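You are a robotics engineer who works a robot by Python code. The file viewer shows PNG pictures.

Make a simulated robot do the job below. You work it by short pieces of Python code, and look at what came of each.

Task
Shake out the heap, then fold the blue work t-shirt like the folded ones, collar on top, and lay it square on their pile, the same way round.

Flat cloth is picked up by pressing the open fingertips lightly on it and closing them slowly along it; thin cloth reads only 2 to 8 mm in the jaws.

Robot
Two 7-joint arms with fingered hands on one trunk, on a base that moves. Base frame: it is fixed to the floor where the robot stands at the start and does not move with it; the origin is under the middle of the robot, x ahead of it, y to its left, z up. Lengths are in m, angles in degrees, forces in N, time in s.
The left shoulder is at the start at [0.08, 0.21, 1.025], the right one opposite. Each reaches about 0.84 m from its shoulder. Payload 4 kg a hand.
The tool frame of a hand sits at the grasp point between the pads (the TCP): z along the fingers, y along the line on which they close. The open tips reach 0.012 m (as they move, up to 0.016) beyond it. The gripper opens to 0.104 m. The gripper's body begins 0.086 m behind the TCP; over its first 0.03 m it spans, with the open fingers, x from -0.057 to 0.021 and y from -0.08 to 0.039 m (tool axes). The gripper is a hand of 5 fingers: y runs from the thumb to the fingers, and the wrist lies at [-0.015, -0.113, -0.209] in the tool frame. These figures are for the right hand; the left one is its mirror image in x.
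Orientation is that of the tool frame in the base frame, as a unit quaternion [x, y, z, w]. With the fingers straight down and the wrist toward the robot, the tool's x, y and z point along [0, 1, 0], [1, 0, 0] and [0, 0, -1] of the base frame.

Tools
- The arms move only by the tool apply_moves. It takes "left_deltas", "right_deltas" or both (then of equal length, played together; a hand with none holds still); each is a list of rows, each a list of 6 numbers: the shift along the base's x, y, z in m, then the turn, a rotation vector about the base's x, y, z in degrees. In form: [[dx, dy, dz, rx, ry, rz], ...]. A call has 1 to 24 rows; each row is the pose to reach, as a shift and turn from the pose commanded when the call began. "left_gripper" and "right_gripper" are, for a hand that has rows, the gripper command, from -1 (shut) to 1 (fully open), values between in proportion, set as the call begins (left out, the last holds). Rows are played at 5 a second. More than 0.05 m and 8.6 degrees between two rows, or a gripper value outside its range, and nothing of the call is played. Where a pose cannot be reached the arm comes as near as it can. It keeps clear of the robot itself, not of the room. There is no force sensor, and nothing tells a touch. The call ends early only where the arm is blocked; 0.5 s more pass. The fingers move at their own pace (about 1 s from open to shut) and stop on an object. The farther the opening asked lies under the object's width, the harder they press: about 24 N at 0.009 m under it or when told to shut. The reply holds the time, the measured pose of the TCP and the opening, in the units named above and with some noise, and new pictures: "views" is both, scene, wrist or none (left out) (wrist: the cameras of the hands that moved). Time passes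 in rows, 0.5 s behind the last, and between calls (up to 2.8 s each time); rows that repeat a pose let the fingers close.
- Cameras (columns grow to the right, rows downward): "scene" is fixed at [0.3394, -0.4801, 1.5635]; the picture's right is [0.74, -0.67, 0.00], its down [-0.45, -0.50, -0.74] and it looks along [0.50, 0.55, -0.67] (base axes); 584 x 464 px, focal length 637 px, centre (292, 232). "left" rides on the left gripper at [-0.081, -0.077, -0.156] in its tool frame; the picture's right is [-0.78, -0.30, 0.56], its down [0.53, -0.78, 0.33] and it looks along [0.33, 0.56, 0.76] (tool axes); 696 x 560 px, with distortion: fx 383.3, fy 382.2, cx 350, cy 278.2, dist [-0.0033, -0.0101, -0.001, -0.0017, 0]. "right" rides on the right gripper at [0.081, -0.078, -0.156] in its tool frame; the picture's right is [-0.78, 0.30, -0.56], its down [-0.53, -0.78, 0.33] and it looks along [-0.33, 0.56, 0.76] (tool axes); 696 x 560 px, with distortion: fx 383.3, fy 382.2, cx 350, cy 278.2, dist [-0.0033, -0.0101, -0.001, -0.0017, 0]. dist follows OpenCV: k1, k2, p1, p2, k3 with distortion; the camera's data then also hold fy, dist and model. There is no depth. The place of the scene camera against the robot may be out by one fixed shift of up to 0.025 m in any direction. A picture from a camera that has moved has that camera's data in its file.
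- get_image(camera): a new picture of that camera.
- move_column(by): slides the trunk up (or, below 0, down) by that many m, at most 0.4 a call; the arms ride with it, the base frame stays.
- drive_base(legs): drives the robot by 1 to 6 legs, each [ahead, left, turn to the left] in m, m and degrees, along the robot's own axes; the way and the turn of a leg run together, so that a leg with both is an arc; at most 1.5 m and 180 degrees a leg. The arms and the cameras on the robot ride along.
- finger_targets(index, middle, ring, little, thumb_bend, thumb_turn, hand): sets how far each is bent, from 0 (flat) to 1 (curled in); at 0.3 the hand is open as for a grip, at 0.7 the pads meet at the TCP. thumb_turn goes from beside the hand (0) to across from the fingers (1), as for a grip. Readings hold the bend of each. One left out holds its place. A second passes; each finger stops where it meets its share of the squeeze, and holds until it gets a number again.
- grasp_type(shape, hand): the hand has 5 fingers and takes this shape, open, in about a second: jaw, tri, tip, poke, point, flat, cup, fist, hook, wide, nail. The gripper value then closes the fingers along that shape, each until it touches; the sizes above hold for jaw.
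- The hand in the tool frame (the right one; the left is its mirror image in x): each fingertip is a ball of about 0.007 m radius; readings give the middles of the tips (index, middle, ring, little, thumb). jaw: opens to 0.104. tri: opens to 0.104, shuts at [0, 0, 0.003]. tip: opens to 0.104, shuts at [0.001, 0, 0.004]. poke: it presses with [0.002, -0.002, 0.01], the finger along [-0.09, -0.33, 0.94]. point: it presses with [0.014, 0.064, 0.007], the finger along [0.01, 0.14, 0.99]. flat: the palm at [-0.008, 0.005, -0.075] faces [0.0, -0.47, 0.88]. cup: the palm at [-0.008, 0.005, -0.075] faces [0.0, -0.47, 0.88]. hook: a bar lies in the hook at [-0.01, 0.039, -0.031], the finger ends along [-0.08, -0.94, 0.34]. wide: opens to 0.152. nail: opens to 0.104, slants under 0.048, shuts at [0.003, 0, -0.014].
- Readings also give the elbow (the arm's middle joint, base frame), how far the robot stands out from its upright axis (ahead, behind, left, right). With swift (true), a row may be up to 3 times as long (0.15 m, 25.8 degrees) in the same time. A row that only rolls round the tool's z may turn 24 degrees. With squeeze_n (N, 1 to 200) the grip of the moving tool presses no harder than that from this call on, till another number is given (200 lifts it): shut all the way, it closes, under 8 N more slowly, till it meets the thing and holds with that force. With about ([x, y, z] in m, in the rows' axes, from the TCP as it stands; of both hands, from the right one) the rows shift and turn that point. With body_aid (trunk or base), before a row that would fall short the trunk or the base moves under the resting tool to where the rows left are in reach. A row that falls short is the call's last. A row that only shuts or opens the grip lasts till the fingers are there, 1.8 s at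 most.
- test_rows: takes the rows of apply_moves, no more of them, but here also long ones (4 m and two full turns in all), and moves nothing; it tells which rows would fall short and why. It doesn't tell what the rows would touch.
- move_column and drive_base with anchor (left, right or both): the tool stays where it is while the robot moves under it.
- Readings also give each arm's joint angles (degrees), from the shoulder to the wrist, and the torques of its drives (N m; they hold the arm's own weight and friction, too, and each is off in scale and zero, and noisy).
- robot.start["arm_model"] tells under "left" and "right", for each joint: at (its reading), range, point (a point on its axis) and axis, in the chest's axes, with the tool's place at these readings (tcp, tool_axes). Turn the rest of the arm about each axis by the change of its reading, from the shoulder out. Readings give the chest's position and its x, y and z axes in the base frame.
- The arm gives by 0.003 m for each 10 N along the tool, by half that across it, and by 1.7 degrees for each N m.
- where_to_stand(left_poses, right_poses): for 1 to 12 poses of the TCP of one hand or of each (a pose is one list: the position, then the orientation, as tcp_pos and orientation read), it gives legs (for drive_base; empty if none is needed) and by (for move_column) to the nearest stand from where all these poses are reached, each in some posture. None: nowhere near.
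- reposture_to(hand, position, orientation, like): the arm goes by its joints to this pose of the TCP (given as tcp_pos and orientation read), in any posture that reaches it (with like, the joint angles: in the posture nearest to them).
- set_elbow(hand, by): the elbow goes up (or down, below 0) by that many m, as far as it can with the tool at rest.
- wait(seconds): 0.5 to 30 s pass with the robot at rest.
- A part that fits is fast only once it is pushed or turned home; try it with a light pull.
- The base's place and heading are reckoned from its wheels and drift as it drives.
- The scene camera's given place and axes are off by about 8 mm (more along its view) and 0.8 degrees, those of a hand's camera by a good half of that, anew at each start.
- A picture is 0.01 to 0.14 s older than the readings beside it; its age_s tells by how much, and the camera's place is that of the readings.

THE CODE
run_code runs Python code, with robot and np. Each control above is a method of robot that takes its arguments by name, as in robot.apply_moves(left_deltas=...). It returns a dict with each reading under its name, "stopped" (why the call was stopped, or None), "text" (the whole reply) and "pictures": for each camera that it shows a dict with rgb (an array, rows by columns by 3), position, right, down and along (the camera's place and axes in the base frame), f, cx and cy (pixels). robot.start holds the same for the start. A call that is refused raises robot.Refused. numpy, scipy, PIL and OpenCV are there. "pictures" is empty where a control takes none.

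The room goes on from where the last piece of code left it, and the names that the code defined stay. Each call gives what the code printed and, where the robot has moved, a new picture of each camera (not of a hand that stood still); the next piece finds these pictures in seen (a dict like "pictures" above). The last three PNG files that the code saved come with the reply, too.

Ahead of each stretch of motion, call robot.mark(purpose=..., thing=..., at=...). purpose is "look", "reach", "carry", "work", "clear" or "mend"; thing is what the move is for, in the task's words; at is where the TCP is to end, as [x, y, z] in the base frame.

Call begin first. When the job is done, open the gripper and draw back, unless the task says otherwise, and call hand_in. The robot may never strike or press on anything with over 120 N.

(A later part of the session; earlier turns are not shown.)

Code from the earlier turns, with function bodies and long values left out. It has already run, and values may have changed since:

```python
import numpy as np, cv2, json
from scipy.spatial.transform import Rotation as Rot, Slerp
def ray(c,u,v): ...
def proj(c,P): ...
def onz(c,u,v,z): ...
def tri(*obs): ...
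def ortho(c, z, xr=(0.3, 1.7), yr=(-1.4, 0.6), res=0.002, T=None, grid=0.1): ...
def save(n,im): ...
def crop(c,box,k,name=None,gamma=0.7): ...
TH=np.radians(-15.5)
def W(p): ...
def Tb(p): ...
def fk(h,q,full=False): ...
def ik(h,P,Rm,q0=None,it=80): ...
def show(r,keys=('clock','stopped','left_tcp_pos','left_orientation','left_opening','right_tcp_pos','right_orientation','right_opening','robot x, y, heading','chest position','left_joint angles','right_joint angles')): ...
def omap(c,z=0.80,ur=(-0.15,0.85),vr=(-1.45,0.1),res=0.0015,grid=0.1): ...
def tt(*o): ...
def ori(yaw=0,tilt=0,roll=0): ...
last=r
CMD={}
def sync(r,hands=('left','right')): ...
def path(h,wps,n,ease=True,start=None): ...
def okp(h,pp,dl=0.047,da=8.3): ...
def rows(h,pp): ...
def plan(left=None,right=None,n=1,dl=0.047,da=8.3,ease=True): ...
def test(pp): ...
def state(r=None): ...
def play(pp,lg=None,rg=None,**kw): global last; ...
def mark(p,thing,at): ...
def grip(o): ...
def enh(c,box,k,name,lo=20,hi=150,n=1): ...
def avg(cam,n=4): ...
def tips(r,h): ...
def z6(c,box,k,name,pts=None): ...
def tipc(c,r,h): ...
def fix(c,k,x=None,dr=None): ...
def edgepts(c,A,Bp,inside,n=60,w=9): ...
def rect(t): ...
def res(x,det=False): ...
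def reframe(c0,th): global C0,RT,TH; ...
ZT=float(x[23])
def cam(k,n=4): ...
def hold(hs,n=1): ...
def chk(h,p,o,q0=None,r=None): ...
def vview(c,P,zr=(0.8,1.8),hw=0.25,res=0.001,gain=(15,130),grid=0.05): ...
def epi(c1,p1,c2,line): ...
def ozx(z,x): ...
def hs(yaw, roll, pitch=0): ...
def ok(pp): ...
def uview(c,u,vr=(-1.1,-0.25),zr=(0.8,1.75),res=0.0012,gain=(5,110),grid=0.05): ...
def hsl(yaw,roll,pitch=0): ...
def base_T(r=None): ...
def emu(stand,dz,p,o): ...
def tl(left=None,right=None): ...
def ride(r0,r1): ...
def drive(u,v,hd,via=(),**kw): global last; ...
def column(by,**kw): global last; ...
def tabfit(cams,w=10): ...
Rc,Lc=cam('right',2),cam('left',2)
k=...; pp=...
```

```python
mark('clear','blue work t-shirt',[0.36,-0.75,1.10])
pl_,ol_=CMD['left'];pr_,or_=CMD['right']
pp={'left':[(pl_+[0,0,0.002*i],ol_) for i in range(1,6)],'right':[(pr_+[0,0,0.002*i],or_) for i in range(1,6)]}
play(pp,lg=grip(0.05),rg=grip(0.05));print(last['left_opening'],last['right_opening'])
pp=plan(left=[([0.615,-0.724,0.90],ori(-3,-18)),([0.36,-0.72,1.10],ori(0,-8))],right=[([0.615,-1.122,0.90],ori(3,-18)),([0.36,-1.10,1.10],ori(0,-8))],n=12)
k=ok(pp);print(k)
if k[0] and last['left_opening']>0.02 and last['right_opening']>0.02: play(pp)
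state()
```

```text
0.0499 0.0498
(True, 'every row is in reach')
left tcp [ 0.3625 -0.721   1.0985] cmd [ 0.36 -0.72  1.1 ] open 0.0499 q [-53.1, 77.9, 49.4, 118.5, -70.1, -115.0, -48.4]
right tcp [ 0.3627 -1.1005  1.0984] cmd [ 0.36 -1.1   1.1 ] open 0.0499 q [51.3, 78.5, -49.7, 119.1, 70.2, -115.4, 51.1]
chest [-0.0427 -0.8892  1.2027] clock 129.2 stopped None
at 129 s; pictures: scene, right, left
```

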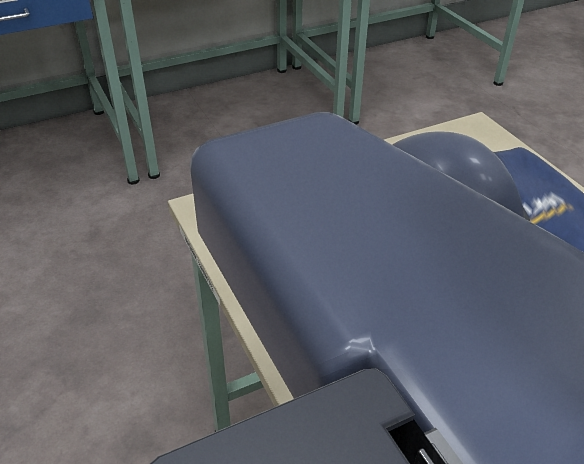

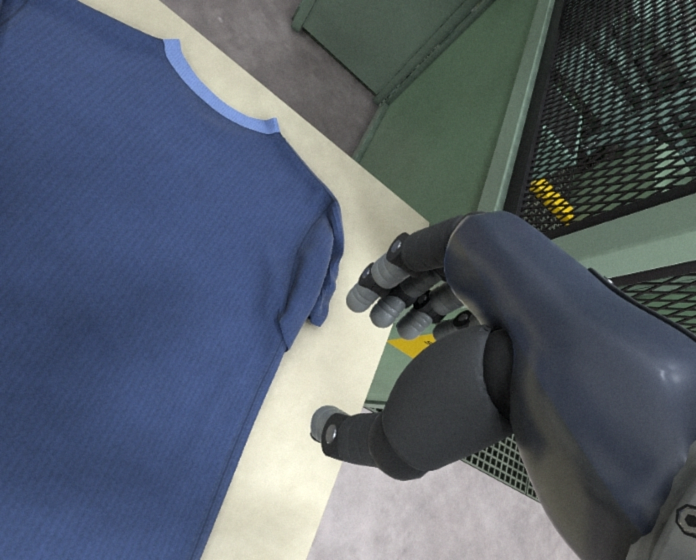

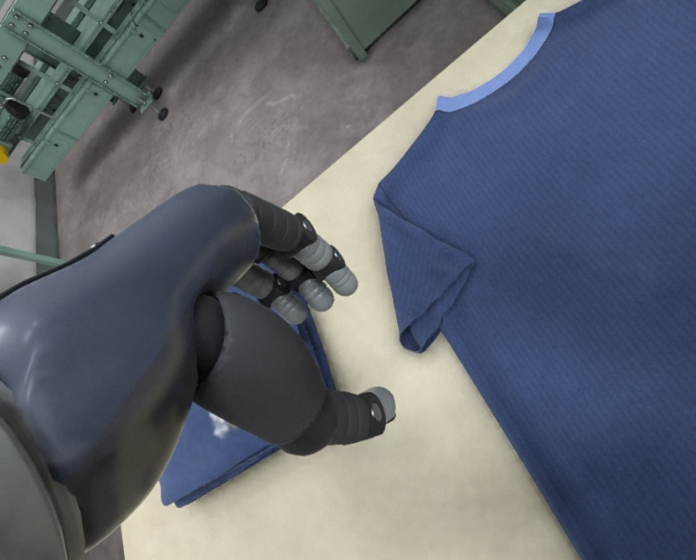

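```python
Rc,Lc=cam('right',6),cam('left',6);tabfit([Rc,Lc])
def bright(im,lo=15,hi=150): return (np.clip((im.astype(float)-lo)/(hi-lo),0,1)**0.85*255).astype(np.uint8)
def bmap(c,z,ur,vr,res,grid=0.05,lo=15,hi=170):
    c=dict(c);c['rgb']=bright(c['rgb'],lo,hi);return omap(c,z,ur,vr,res,grid)
save('a.png',bmap(Lc,0.803,(0.0,0.76),(-1.25,-0.55),0.0008));save('b.png',bmap(Rc,0.803,(0.0,0.76),(-1.32,-0.62),0.0008))
save('c.png',np.hstack([z6(Lc,(350,160,500,370),4,None),z6(Rc,(240,170,370,380),4,None)]))
PL={'left':Lc,'right':Rc}
```

```text
far 33 off -0.0004 span -1.28 -0.83 slope deg -0.18
right 27 off 0.0029 span 0.24 0.52 slope deg 0.24
left 6 off 0.0015 span 0.37 0.41 slope deg -3.23
far 30 off 0.0001 span -0.98 -0.57 slope deg -0.11
at 129 s; pictures: a.png, b.png, c.png
```

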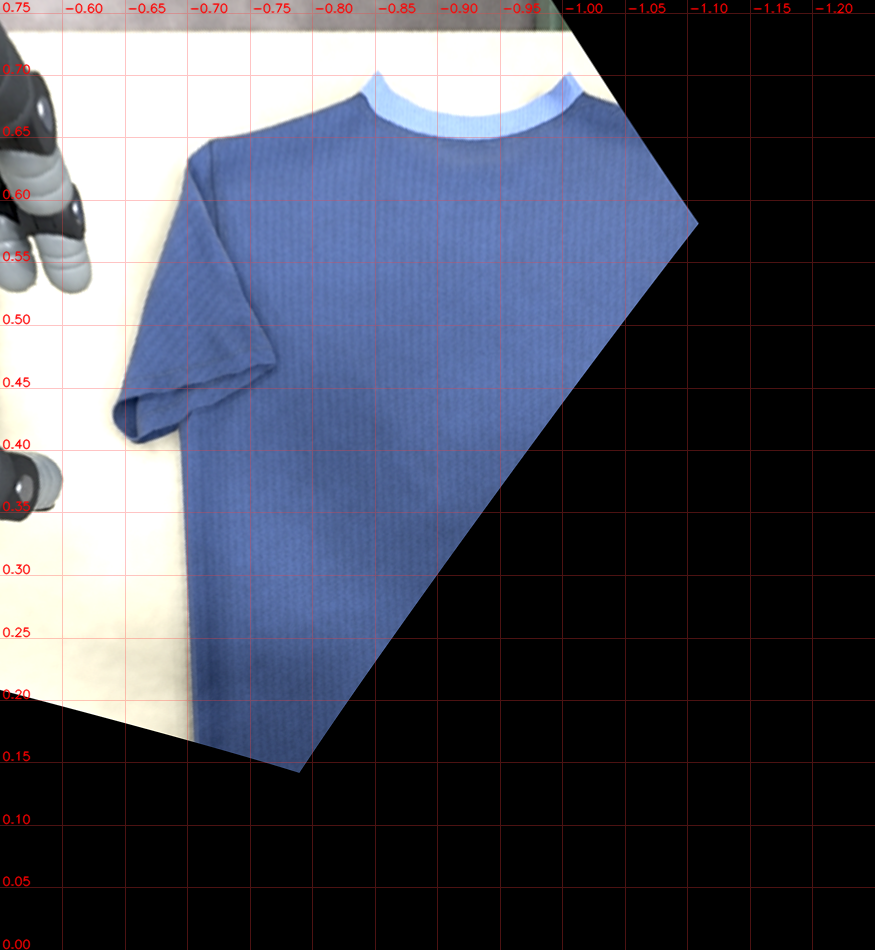

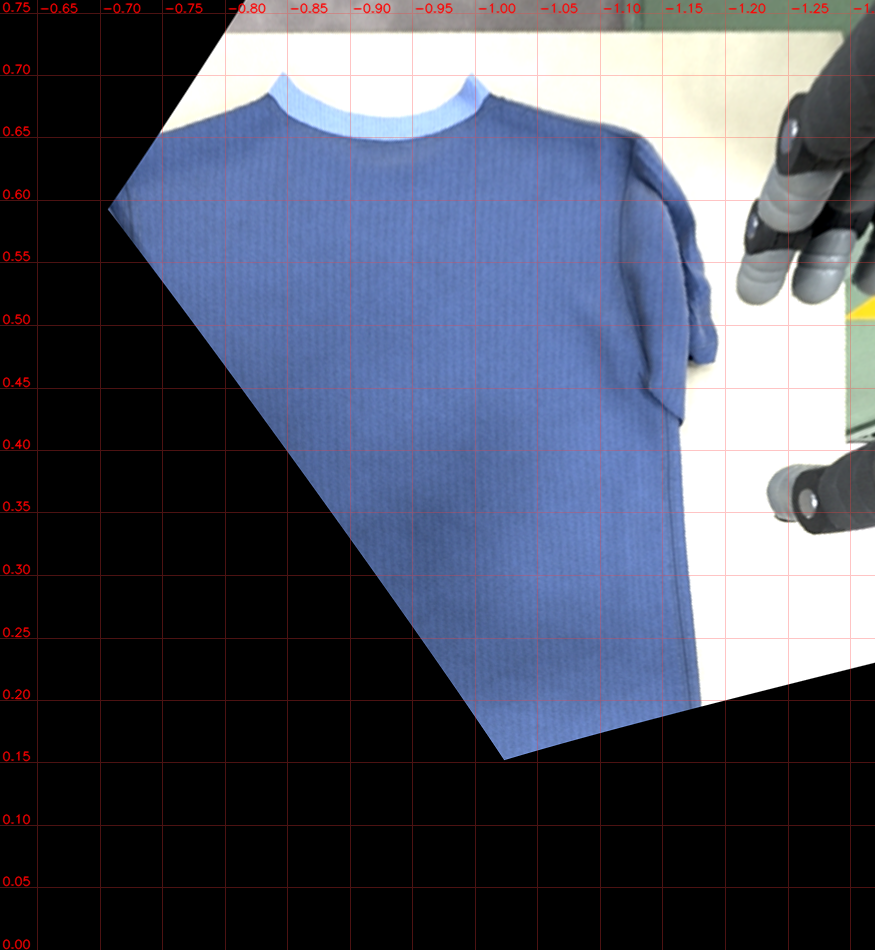

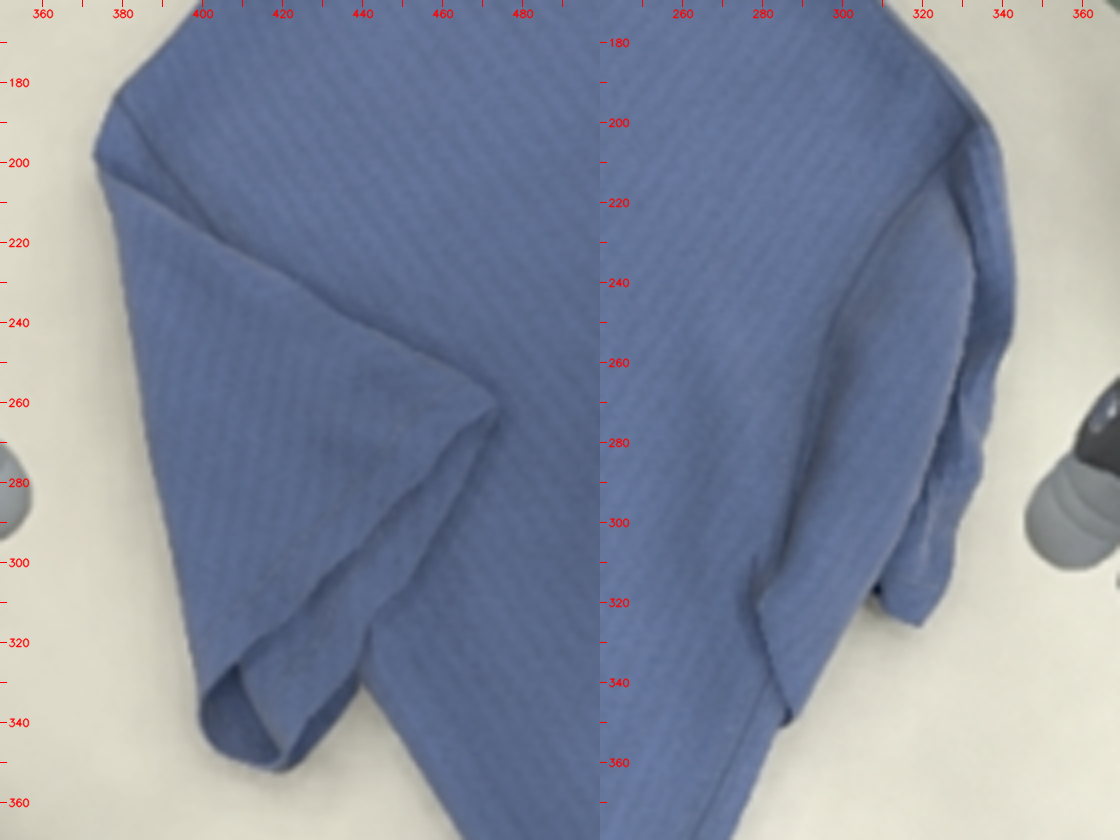

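```python
Sc=cam('scene',1);u0,v0,h0=base_T()
for z in (1.27,1.3,1.33):
    print(z,[(Tb(onz(Sc,*p,z))-[u0,v0,0]).round(3) for p in [(196,147),(332,111),(357,340),(583,250)]])
for z in (1.35,1.4,1.45):
    print('col',z,[(Tb(onz(Sc,*p,z))-[u0,v0,0]).round(3) for p in [(373,367),(152,458),(400,418)]])
# probe the column's left side with test rows
for x_ in (-0.10,-0.18):
  for d in (0.24,0.21,0.18,0.15,0.12,0.09):
    o=ori(-90,0)
    m=tl(left=[(np.array([u0+0.3,v0+0.3,0.85]),ori(-45,0)),(np.array([u0+x_,v0+0.33,0.78]),o),(np.array([u0+x_,v0+d,0.78]),o)])
    print(x_,d,m[:150])
    if 'every' not in m: break
```

```text
1.27 [array([-0.039,  0.355,  1.27 ]), array([0.083, 0.356, 1.27 ]), array([-0.023,  0.135,  1.27 ]), array([0.146, 0.135, 1.27 ])]
1.3 [array([-0.052,  0.312,  1.3  ]), array([0.057, 0.313, 1.3  ]), array([-0.037,  0.116,  1.3  ]), array([0.114, 0.115, 1.3  ])]
1.33 [array([-0.064,  0.269,  1.33 ]), array([0.032, 0.27 , 1.33 ]), array([-0.052,  0.096,  1.33 ]), array([0.082, 0.095, 1.33 ])]
col 1.35 [array([-0.062,  0.068,  1.35 ]), array([-0.15 ,  0.069,  1.35 ]), array([-0.065,  0.045,  1.35 ])]
col 1.4 [array([-0.086,  0.039,  1.4  ]), array([-0.152,  0.04 ,  1.4  ]), array([-0.088,  0.021,  1.4  ])]
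col 1.45 [array([-0.109,  0.009,  1.45 ]), array([-0.153,  0.01 ,  1.45 ]), array([-0.111, -0.002,  1.45 ])]
-0.1 0.24 left hand would fall short: row 2, 3 (row 2: joint 6, 7 at its end (1 is at the shoulder); short by 0.351 m and 39.0 degrees; another posture of the a
-0.18 0.24 left hand would fall short: row 2, 3 (row 2: joint 6, 7 at its end (1 is at the shoulder); short by 0.429 m and 40.0 degrees; another posture of the a
at 129 s; pictures: scene
```

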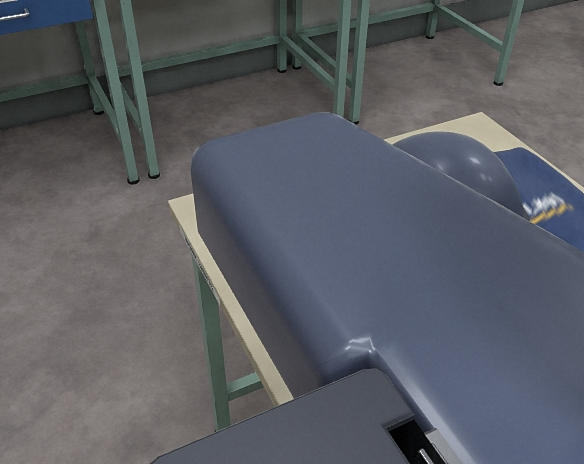

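```python
def body(stand,zc,p,o):
    R=Rot.from_euler('z',-stand[2],degrees=True);return R.apply(np.array(p)-[stand[0]+0.003,stand[1],zc]),R*o
def wrist(h,p,o): return np.array(p)+o.apply([0.015 if h=='left' else -0.015,-0.113,-0.209])
A=[([0.575,-0.69,0.812],ori(-90,0)),([0.575,-0.785,0.90],ori(-90,-8)),([0.575,-0.875,0.83],ori(-90,-15))]
Bq=[([0.035,-0.725,0.812],ori(90,0)),([0.035,-0.805,0.88],ori(90,12)),([0.035,-0.875,0.83],ori(90,22))]
for hd in (-45,-60,-75):
  for v in (-0.55,-0.6,-0.65):
    st=(-0.11,v,hd);out=[]
    for h,ps in (('left',A),('right',Bq)):
        sh_=np.array([0.077,0.21 if h=='left' else -0.21,0])
        for p,o in (ps[0],ps[-1]):
            w=wrist(h,*body(st,1.2,p,o));out.append((w[:2].round(2).tolist(),round(float(np.linalg.norm(w-sh_)),3)))
    print(st,out)
```

```text
(-0.11, -0.55, -45) [([0.51, 0.47], 0.539), ([0.68, 0.3], 0.629), ([0.31, -0.09], 0.32), ([0.47, -0.25], 0.452)]
(-0.11, -0.6, -45) [([0.48, 0.51], 0.53), ([0.65, 0.34], 0.602), ([0.28, -0.06], 0.31), ([0.43, -0.21], 0.419)]
(-0.11, -0.65, -45) [([0.44, 0.54], 0.526), ([0.61, 0.37], 0.577), ([0.24, -0.02], 0.309), ([0.4, -0.18], 0.391)]
(-0.11, -0.55, -60) [([0.37, 0.59], 0.513), ([0.58, 0.47], 0.584), ([0.33, -0.01], 0.368), ([0.52, -0.12], 0.501)]
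(-0.11, -0.6, -60) [([0.33, 0.62], 0.509), ([0.54, 0.49], 0.56), ([0.28, 0.02], 0.356), ([0.48, -0.09], 0.469)]
(-0.11, -0.65, -60) [([0.29, 0.64], 0.51), ([0.5, 0.52], 0.538), ([0.24, 0.04], 0.35), ([0.43, -0.07], 0.44)]
(-0.11, -0.55, -75) [([0.21, 0.67], 0.507), ([0.44, 0.6], 0.554), ([0.32, 0.08], 0.416), ([0.53, 0.02], 0.554)]
(-0.11, -0.6, -75) [([0.16, 0.68], 0.509), ([0.39, 0.62], 0.533), ([0.27, 0.09], 0.399), ([0.48, 0.03], 0.521)]
(-0.11, -0.65, -75) [([0.11, 0.69], 0.515), ([0.34, 0.63], 0.516), ([0.22, 0.1], 0.389), ([0.43, 0.05], 0.491)]
at 129 s; pictures: none, as the robot has not moved
```

```python
mark('reach','left side of the blue work t-shirt',[0.575,-0.69,0.812])
drive(-0.115,-0.585,-62);state()
```

```text
base [ -0.116  -0.581 -63.308] None
left tcp [ 0.2167 -0.8712  1.0989] cmd [ 0.2167 -0.8712  1.0989] open 0.0499 q [-53.1, 77.8, 49.3, 118.6, -70.1, -115.0, -48.4]
right tcp [-0.1227 -1.041   1.0985] cmd [-0.1227 -1.041   1.0985] open 0.0499 q [51.4, 78.4, -49.6, 119.0, 70.3, -115.4, 50.9]
chest [-0.1147 -0.5841  1.2027] clock 132.4 stopped None
at 132 s; pictures: scene, right, left
```

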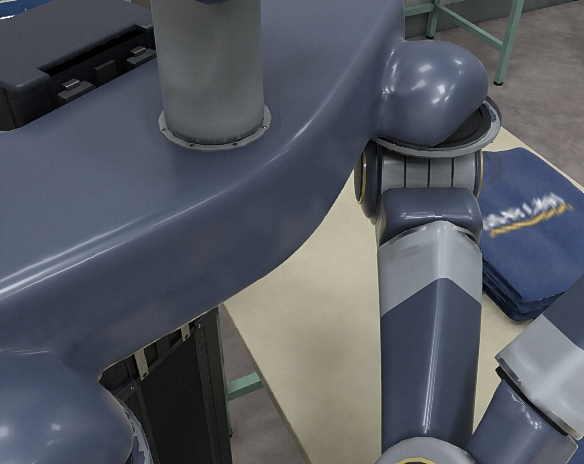

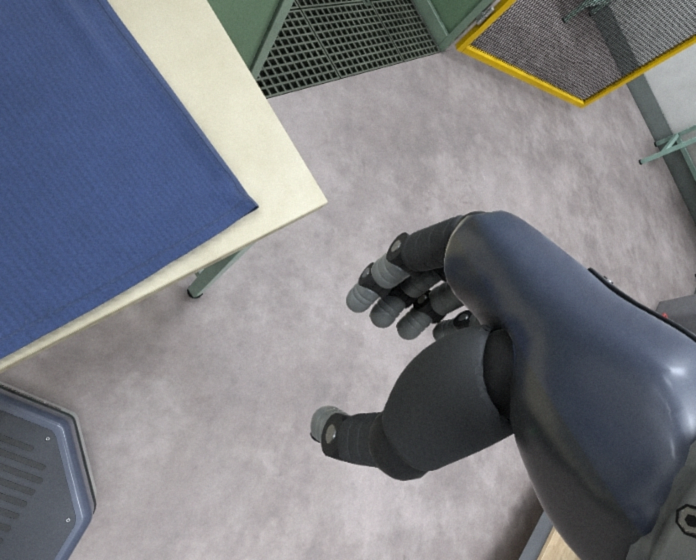

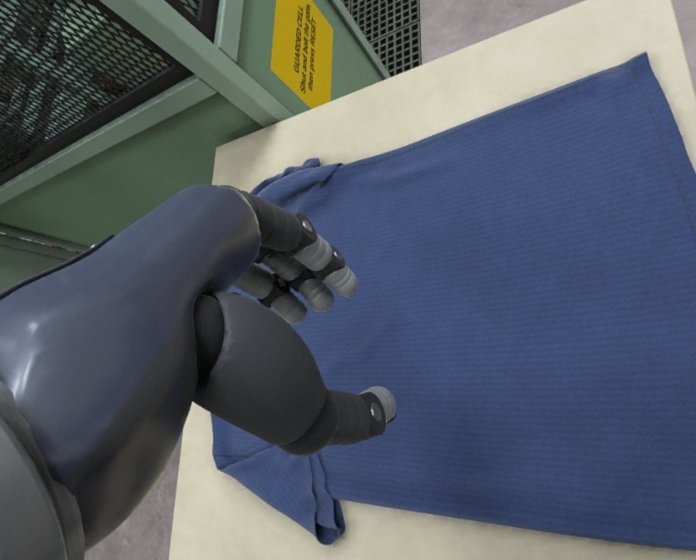

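```python
def relocal(cams,w=12,apply=True):
    K=W([[0,0,ZT],[0.7392,0,ZT],[0.7392,-1.3014,ZT],[0,-1.3014,ZT]]);cen=K.mean(0);A=[];b=[];wt=[]
    for c in cams:
        for e in range(4):
            A_,B_=K[e],K[(e+1)%4];ins=cen-(A_+B_)/2;ins/=np.linalg.norm(ins)
            pts=edgepts(c,A_,B_,ins,n=120,w=w)
            if len(pts)>5:
                Q=np.array([Tb(onz(c,*p,ZT)) for p in pts]);d=np.linalg.norm(Q-Tb(c['position']),axis=1)
                err=[Q[:,1],Q[:,0]-0.7392,Q[:,1]+1.3014,Q[:,0]][e];g=np.abs(err-np.median(err))<0.005
                for q,er,dd in zip(Q[g],err[g],d[g]):
                    A.append([0,1,q[0]-0.3] if e in(0,2) else [1,0,-(q[1]+0.9)]);b.append(er);wt.append(0.3/dd**2*0.3)
    A=np.array(A);b=np.array(b);wt=np.array(wt)
    Aw=np.vstack([A*wt[:,None],np.diag([0.1,0.1,0.1])]);x=np.linalg.lstsq(Aw,np.r_[b*wt,0,0,0],rcond=None)[0]
    print('table shift du,dv (at u .3, v -.9), deg:',x[:2].round(4),np.degrees(x[2]).round(2),'n',len(b),'rms',(A@x-b).std().round(4))
    if apply:
        c0=W([x[0]-x[2]*0.9,x[1]-x[2]*0.3,0]);reframe(c0[:2],TH+x[2])
Rc,Lc=cam('right',6),cam('left',6);tabfit([Rc,Lc]);relocal([Rc,Lc]);tabfit([Rc,Lc])
save('a.png',bmap(Lc,0.802,(-0.04,0.76),(-1.32,-0.58),0.0008));save('b.png',bmap(Rc,0.802,(-0.04,0.5),(-1.32,-0.62),0.0008))
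PL2={'left':Lc,'right':Rc}
```

```text
right 35 off -0.0022 span 0.01 0.29 slope deg -1.04
near 7 off -0.0126 span -1.27 -1.19 slope deg 0.65
far 14 off -0.0046 span -0.77 -0.59 slope deg 1.07
right 52 off -0.0043 span 0.1 0.72 slope deg -0.51
table shift du,dv (at u .3, v -.9), deg: [-0.0081 -0.0045] -0.88 n 159 rms 0.0014
right 37 off -0.0001 span 0.01 0.3 slope deg -0.17
near 19 off -0.0001 span -1.28 -1.02 slope deg -0.23
far 18 off 0.0007 span -1.28 -0.57 slope deg 0.07
right 67 off 0.0 span 0.12 0.72 slope deg -0.07
at 132 s; pictures: a.png, b.png
```

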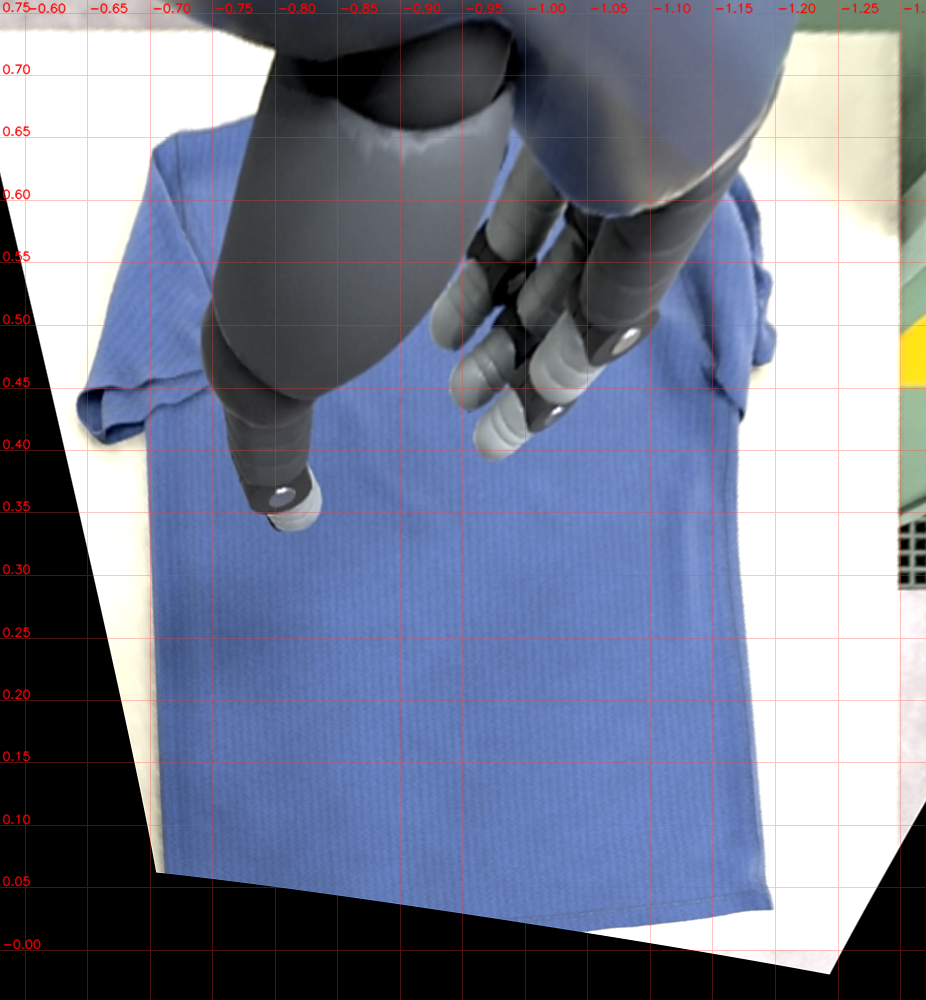

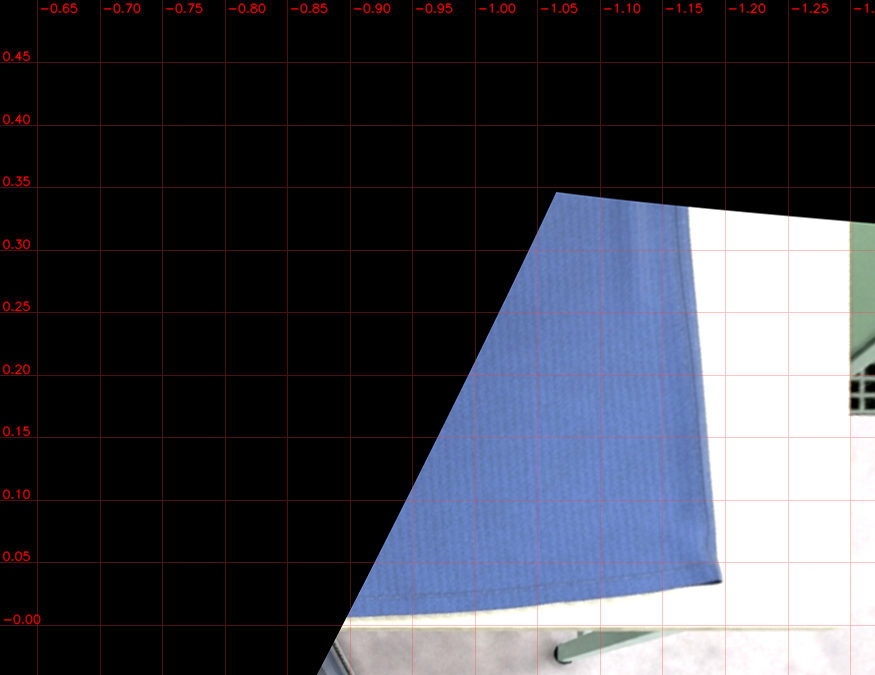

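```python
YL=-87.5;YR=92.5
gA=np.array([0.578,-0.705,0.812]);gB=np.array([0.042,-0.735,0.810])
preA=gA+[0,0,0.07];preB=gB+[0,0,0.07]
def seqtest(Lw,Rw): return tl(left=Lw,right=Rw)
for yr in (92.5,60):
    Lw=[([0.42,-0.75,1.0],ori(-75,0)),(preA+[0,0,0.03],ori(YL,0)),(preA,ori(YL,0)),(gA,ori(YL,0)),(np.array([0.578,-0.78,0.88]),ori(YL,-8)),(np.array([0.575,-0.85,0.83]),ori(YL,-22))]
    Rw=[([-0.04,-0.93,0.98],ori(10,5)),(preB+[0,-0.04,0.03],ori(70,0)),(preB,ori(yr,0)),(gB,ori(yr,0)),(np.array([0.04,-0.81,0.87]),ori(yr,12)),(np.array([0.036,-0.88,0.825]),ori(yr,25))]
    Lw=[(np.array(p),o) for p,o in Lw];Rw=[(np.array(p),o) for p,o in Rw]
    print(yr,seqtest(Lw,Rw))
q=None
for p,o in Rw: c_=chk('right',p,o,q);q=c_[0];print(c_)
q=None
for p,o in Lw: c_=chk('left',p,o,q);q=c_[0];print(c_)
```

```text
92.5 every row is in reach
60 every row is in reach
(array([ 67.,  62., -82., 126.,  84., -72., -18.]), np.float64(0.0), np.float64(0.0), 'elbow', array([-0.44, -0.94,  1.06]))
(array([ 21.,  63., -89., 108.,  91., -74., -49.]), np.float64(0.0), np.float64(0.0), 'elbow', array([-0.25, -1.02,  1.06]))
(array([ 21.,  54., -95., 113.,  75., -68., -34.]), np.float64(0.0), np.float64(0.0), 'elbow', array([-0.25, -1.  ,  1.03]))
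(array([  27.,   40., -101.,  106.,   65.,  -68.,  -45.]), np.float64(0.0), np.float64(0.0), 'elbow', array([-0.28, -0.95,  0.98]))
(array([ 38.,  46., -91., 102.,  90., -74., -64.]), np.float64(0.0), np.float64(0.0), 'elbow', array([-0.32, -0.96,  1.  ]))
(array([ 41.,  41., -83.,  79., 103., -84., -92.]), np.float64(0.0), np.float64(0.0), 'elbow', array([-0.32, -0.94,  0.97]))
(array([  -8.,  100.,   96.,  111.,  -64.,  -97., -115.]), np.float64(0.0), np.float64(0.0), 'elbow', array([ 0.19, -0.84,  1.26]))
(array([  26.,   84.,   98.,   65.,  -55.,  -97., -117.]), np.float64(0.0), np.float64(0.0), 'elbow', array([ 0.34, -0.75,  1.17]))
(array([  26.,   78.,   95.,   63.,  -48.,  -96., -117.]), np.float64(0.0), np.float64(0.0), 'elbow', array([ 0.34, -0.75,  1.14]))
(array([  28.,   65.,   87.,   56.,  -32.,  -93., -113.]), np.float64(0.0), np.float64(0.0), 'elbow', array([ 0.32, -0.72,  1.07]))
(array([  17.,   74.,   85.,   57.,  -45.,  -91., -100.]), np.float64(0.0), np.float64(0.0), 'elbow', array([ 0.3 , -0.78,  1.12]))
(array([ 17.,  71.,  74.,  33., -52., -78., -76.]), np.float64(0.0), np.float64(0.0), 'elbow', array([ 0.29, -0.77,  1.1 ]))
at 132 s; pictures: scene
```

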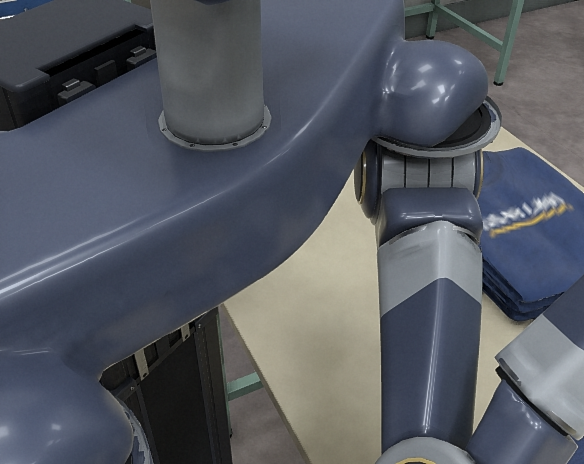

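```python
pp=plan(left=[([0.45,-0.74,1.0],ori(-78,0)),(preA,ori(YL,0))],right=[([-0.03,-0.92,0.98],ori(15,5)),(preB,ori(YR,0))],n=16)
k=ok(pp);print(k,len(pp['left']))
if k[0]:
    mark('reach','left side of the blue work t-shirt',gA);play(pp,lg=grip(0.037),rg=grip(0.033));state()
    Rc,Lc=cam('right',4),cam('left',4)
    save('a.png',np.hstack([bmap(Lc,0.804,(0.42,0.72),(-0.90,-0.60),0.0005,0.02),bmap(Rc,0.802,(-0.05,0.25),(-0.90,-0.60),0.0005,0.02)]))
```

```text
(True, 'every row is in reach') 23
left tcp [ 0.58   -0.7037  0.8819] cmd [ 0.578 -0.705  0.882] open 0.0381 q [26.9, 83.8, 104.8, 63.6, -58.0, -92.0, -120.4]
right tcp [ 0.0433 -0.7341  0.8805] cmd [ 0.042 -0.735  0.88 ] open 0.0338 q [8.1, 55.2, -85.7, 100.7, 89.6, -83.9, -65.5]
chest [-0.1088 -0.5841  1.2024] clock 138.2 stopped None
at 138 s; pictures: scene, right, left, a.png
```

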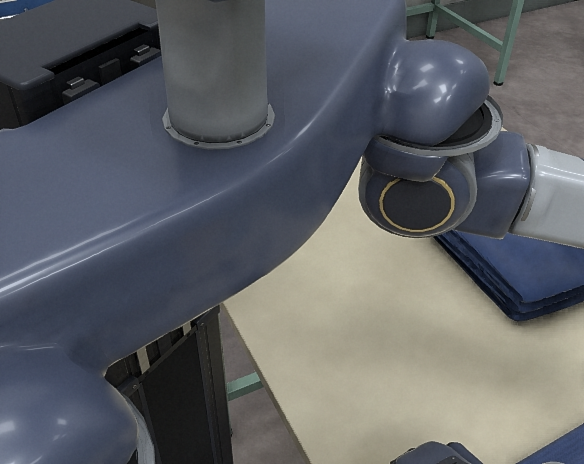

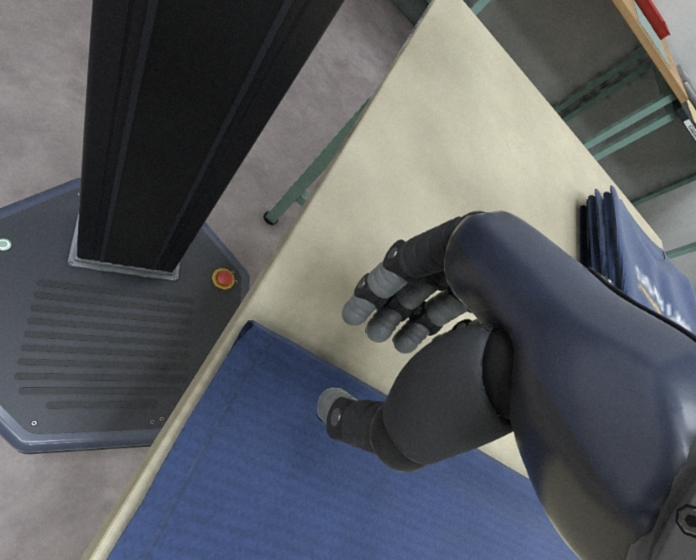

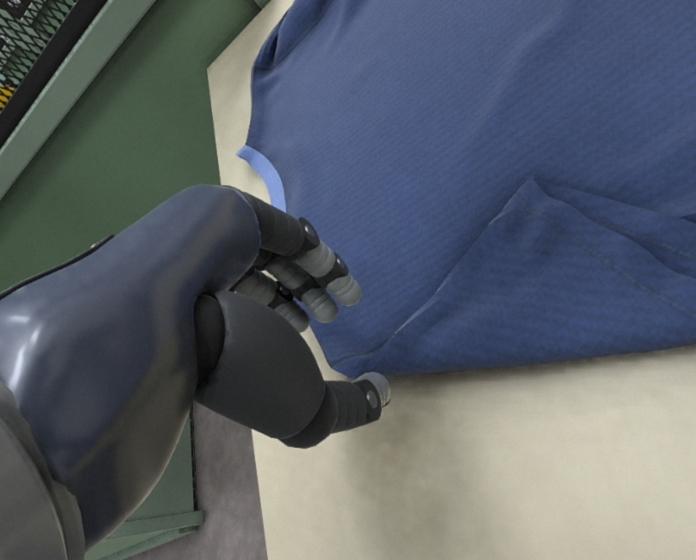

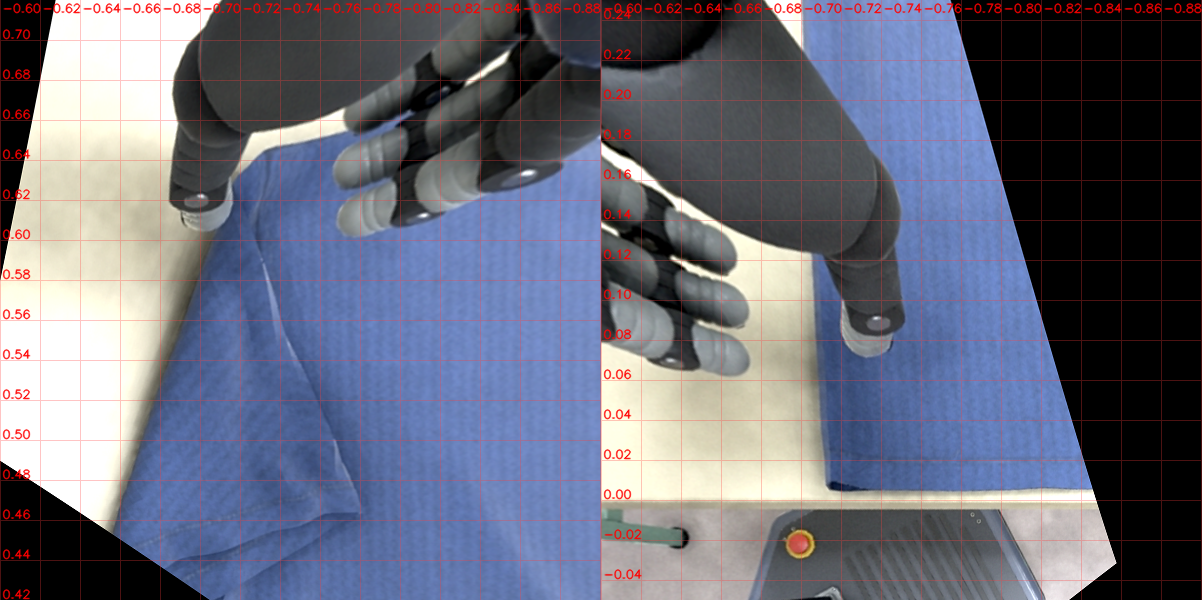

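```python
gA=np.array([0.576,-0.705,0.8105]);gB=np.array([0.031,-0.737,0.8095])
pp=plan(left=[(gA+[0,0,0.025],ori(YL,0)),(gA,ori(YL,0))],right=[(gB+[0,0,0.025],ori(YR,0)),(gB,ori(YR,0))],n=6)
mark('reach','left side of the blue work t-shirt',gA);play(pp);state()
play(hold(['left','right'],11),lg=-1,rg=-1);state();print(last['left_fingertips'],last['right_fingertips'])
```

```text
left tcp [ 0.5778 -0.7039  0.8128] cmd [ 0.576  -0.705   0.8105] open 0.0385 q [29.4, 76.2, 108.3, 57.1, -53.9, -85.5, -122.5]
right tcp [ 0.032  -0.7359  0.8126] cmd [ 0.031  -0.737   0.8095] open 0.0343 q [13.0, 48.6, -94.4, 96.2, 83.3, -78.7, -73.5]
chest [-0.11   -0.5835  1.2024] clock 139.9 stopped None
left tcp [ 0.5778 -0.7043  0.8139] cmd [ 0.576  -0.705   0.8105] open 0.0 q [29.4, 76.3, 108.1, 56.9, -54.2, -85.6, -122.1]
right tcp [ 0.032  -0.7362  0.8127] cmd [ 0.031  -0.737   0.8095] open 0.0 q [13.0, 48.6, -94.3, 96.2, 83.4, -78.7, -73.6]
chest [-0.1104 -0.5835  1.2022] clock 142.7 stopped None
[[-0.0068, 0.0057, 0.0047], [0.0095, 0.0037, 0.0042], [0.0265, -0.0002, 0.0013], [0.0428, 0.0001, -0.0114], [-0.0001, -0.0077, 0.0039]] [[0.0069, 0.0009, 0.0036], [-0.0105, 0.003, 0.0038], [-0.0281, 0.0001, 0.0003], [-0.0431, 0.0017, -0.0132], [-0.0025, -0.0113, 0.0029]]
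at 143 s; pictures: scene, right, left
```

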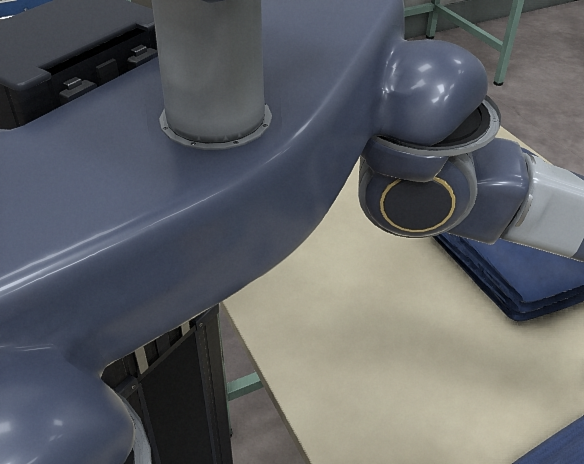

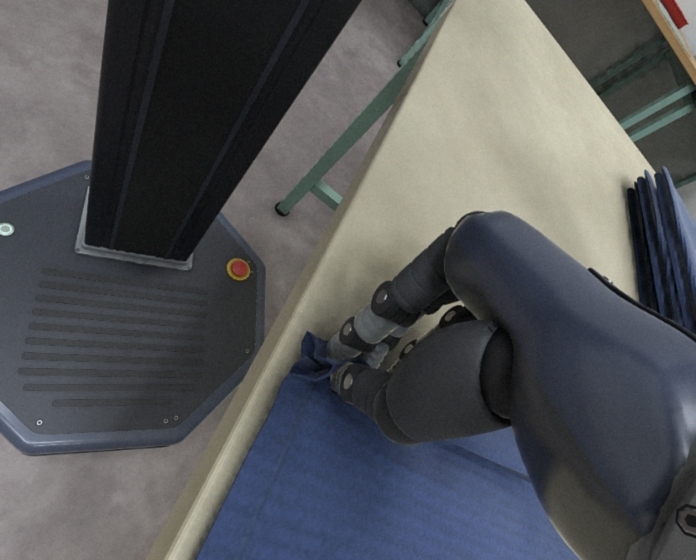

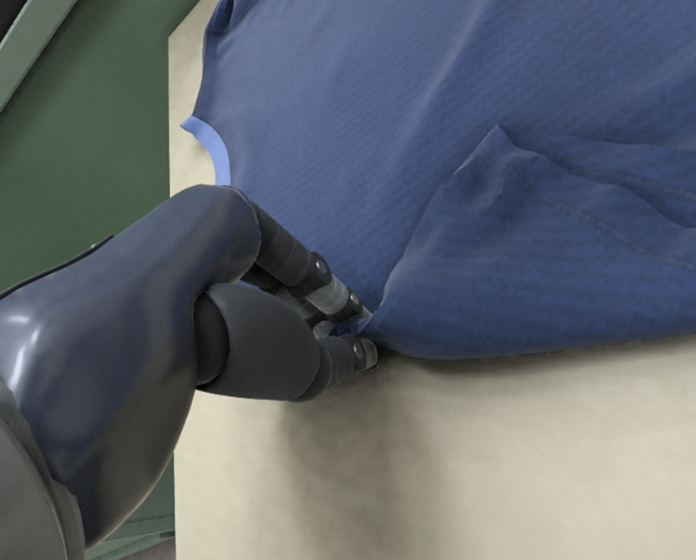

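```python
Rc,Lc=cam('right',4),cam('left',4)
save('a.png',np.hstack([bmap(Lc,0.803,(0.35,0.75),(-1.2,-0.62),0.0007,0.02),bmap(Rc,0.802,(-0.05,0.35),(-0.95,-0.62),0.0007,0.02)]))
save('b.png',np.hstack([z6(Lc,(300,260,440,400),5,None),z6(Rc,(270,290,410,430),5,None)]))
```

```text
at 144 s; pictures: a.png, b.png
```

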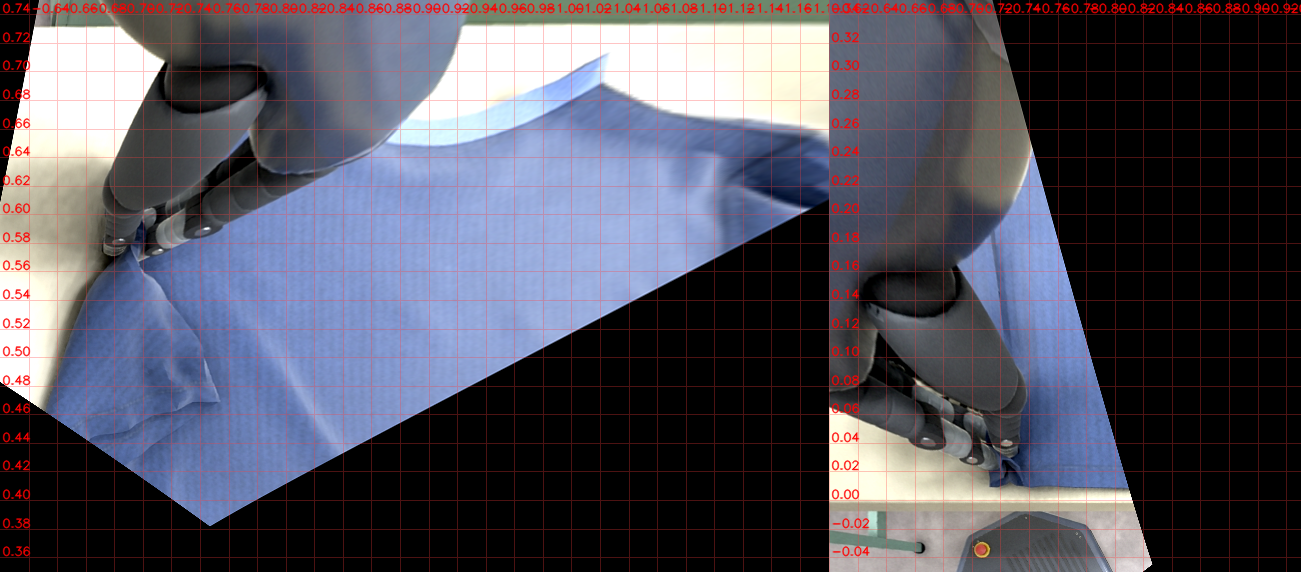

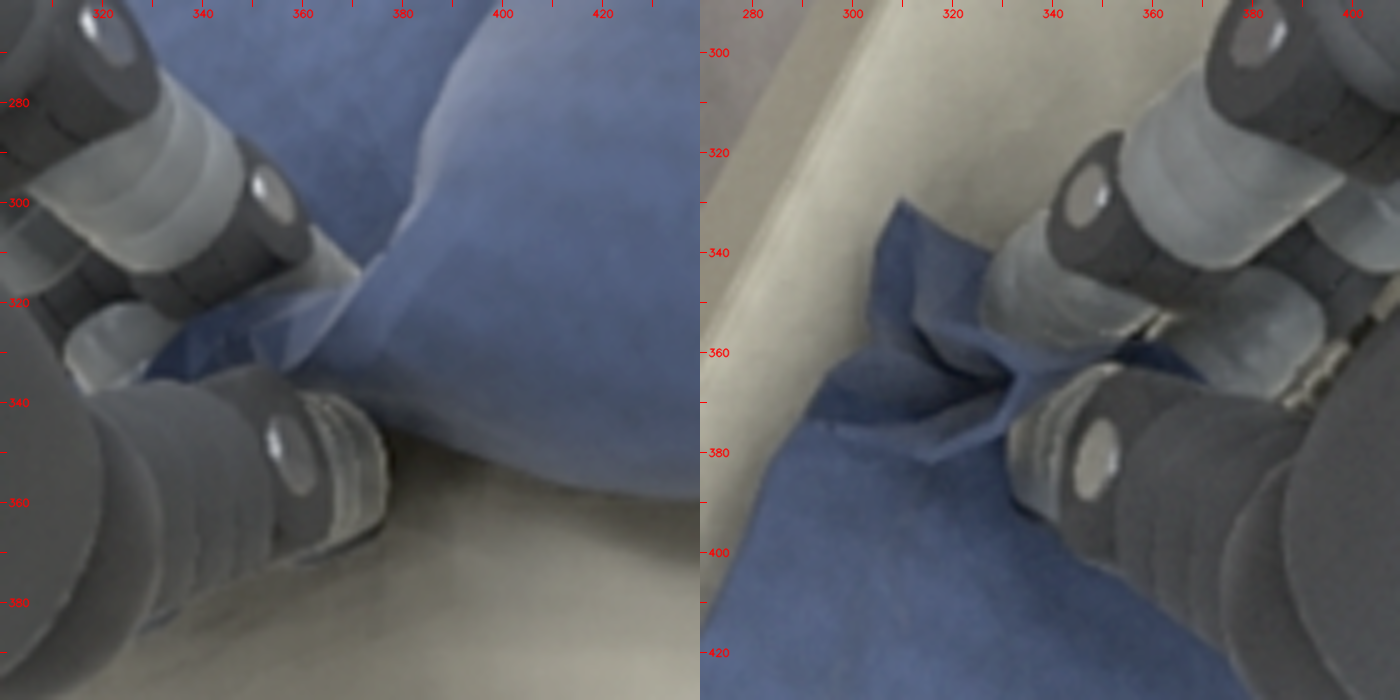

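```python
def arc(u0,u1,v0,v1,z1,hgt,yaw,t1,angs=(40,90,135)):
    c=(v0+v1)/2;r_=(v0-v1)/2;w=[]
    for a in angs:
        f=a/180;w.append(([u0+(u1-u0)*min(1,f*2),c+r_*np.cos(np.radians(a)),0.811+hgt*np.sin(np.radians(a))+(z1-0.811)*f**2],ori(yaw,t1*f),f))
    w.append(([u1,v1,z1],ori(yaw,t1),1));return w
pp=plan(left=arc(0.576,0.583,-0.705,-0.836,0.832,0.066,YL,-22),right=arc(0.031,0.034,-0.737,-0.872,0.828,0.066,YR,24),n=10)
k=ok(pp);print(k)
if k[0]:
    mark('work','fold the left side of the blue work t-shirt',[0.583,-0.836,0.832]);play(pp);state();print(last['left_fingertips'],last['right_fingertips'])
    Rc,Lc=cam('right',4),cam('left',4)
    save('a.png',np.hstack([bmap(Lc,0.805,(0.25,0.75),(-1.1,-0.65),0.0007,0.05),bmap(Rc,0.805,(-0.05,0.45),(-1.0,-0.62),0.0007,0.05)]))
```

```text
(True, 'every row is in reach')
left tcp [ 0.5844 -0.8355  0.8314] cmd [ 0.583 -0.836  0.832] open 0.0 q [17.2, 77.3, 95.2, 34.8, -71.2, -73.9, -82.2]
right tcp [ 0.0352 -0.8713  0.8286] cmd [ 0.034 -0.872  0.828] open 0.0 q [16.2, 51.5, -79.1, 61.4, 108.4, -102.1, -108.7]
chest [-0.1089 -0.5848  1.2026] clock 146.6 stopped None
[[-0.0068, 0.0057, 0.0047], [0.0095, 0.0037, 0.0042], [0.0275, -0.0003, -0.0003], [0.0428, 0.0001, -0.0114], [-0.0001, -0.0077, 0.0039]] [[0.007, 0.0022, 0.0041], [-0.013, 0.0035, 0.0041], [-0.0281, 0.0001, 0.0003], [-0.0431, 0.0017, -0.0132], [-0.0037, -0.0097, 0.0028]]
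at 147 s; pictures: scene, right, left, a.png
```

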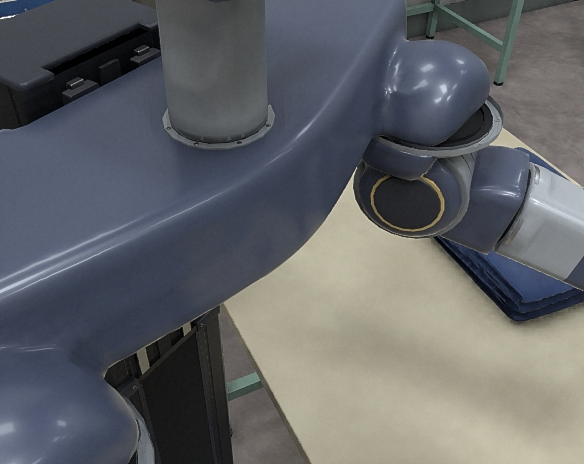

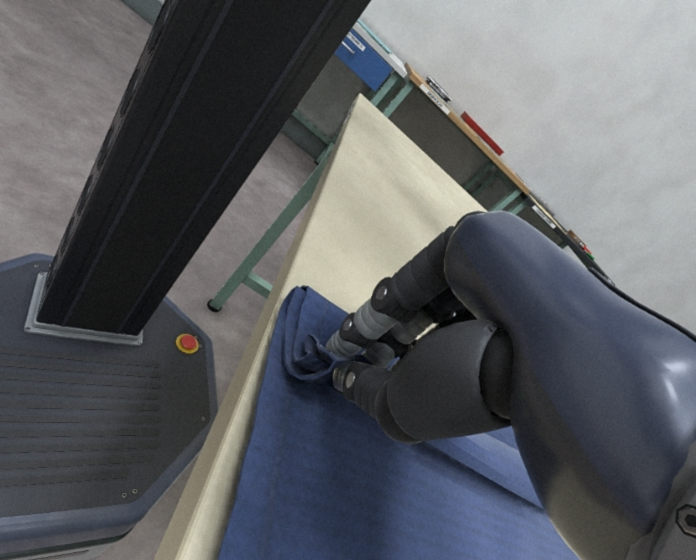

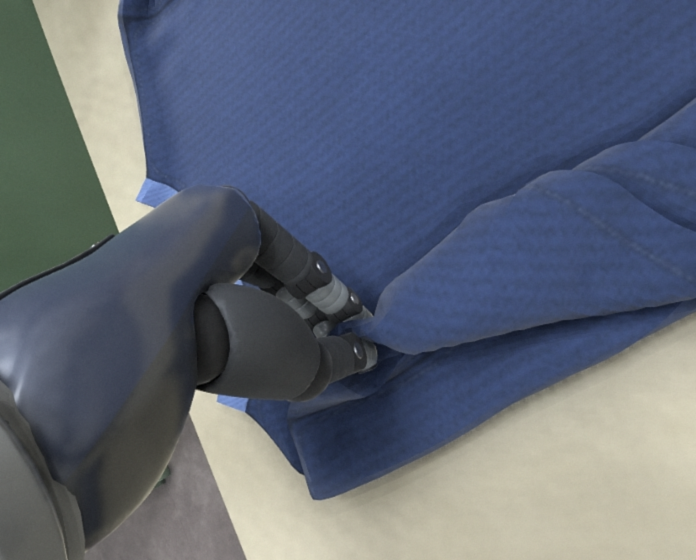

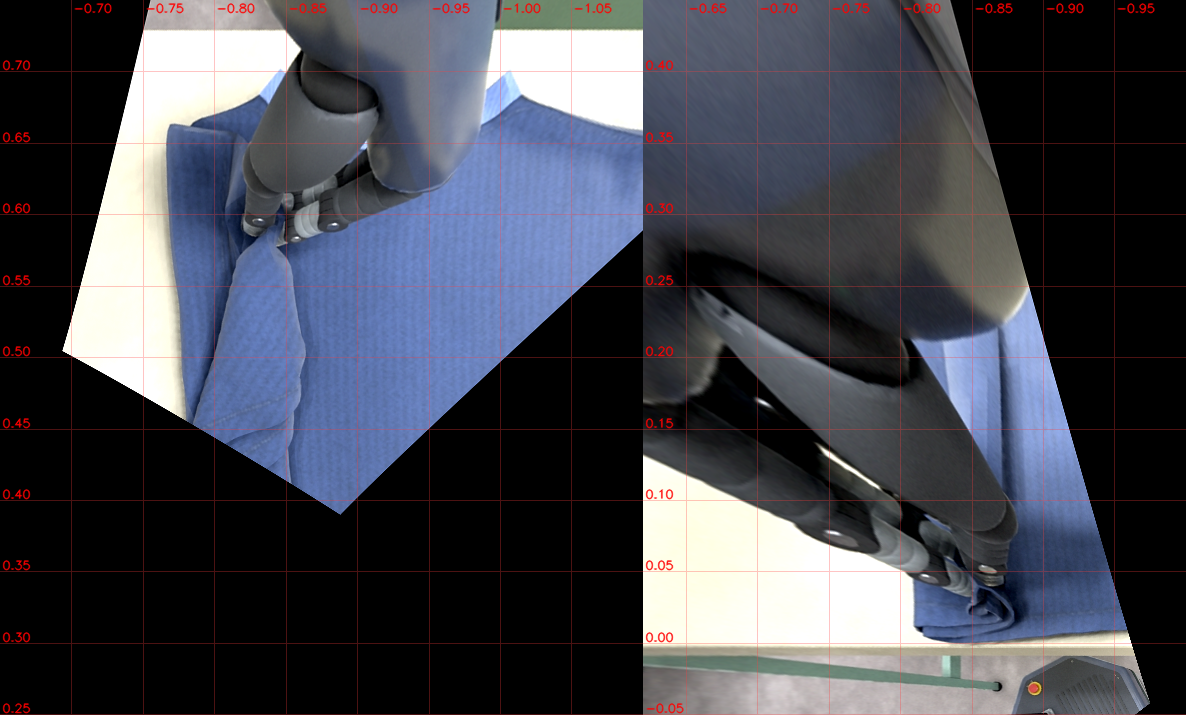

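```python
pp=plan(left=[([0.583,-0.860,0.836],ori(YL,-22)),([0.582,-0.876,0.829],ori(YL,-22))],right=[([0.033,-0.874,0.826],ori(YR,26))],n=5)
k=ok(pp);print(k)
mark('work','fold the left side of the blue work t-shirt',[0.582,-0.876,0.829]);play(pp);state()
Rc,Lc=cam('right',3),cam('left',3)
save('a.png',np.hstack([bmap(Lc,0.805,(0.25,0.75),(-1.1,-0.65),0.0007,0.05),bmap(Rc,0.81,(-0.05,0.45),(-1.0,-0.62),0.0007,0.05)]))
```

```text
(True, 'every row is in reach')
left tcp [ 0.5831 -0.876   0.8291] cmd [ 0.582 -0.876  0.829] open 0.0 q [19.2, 76.8, 92.8, 23.6, -72.1, -71.6, -72.8]
right tcp [ 0.0344 -0.8736  0.8267] cmd [ 0.033 -0.874  0.826] open 0.0 q [15.2, 51.4, -78.4, 58.3, 109.6, -103.7, -110.5]
chest [-0.1088 -0.585   1.2026] clock 148.7 stopped None
at 149 s; pictures: scene, left, a.png
```

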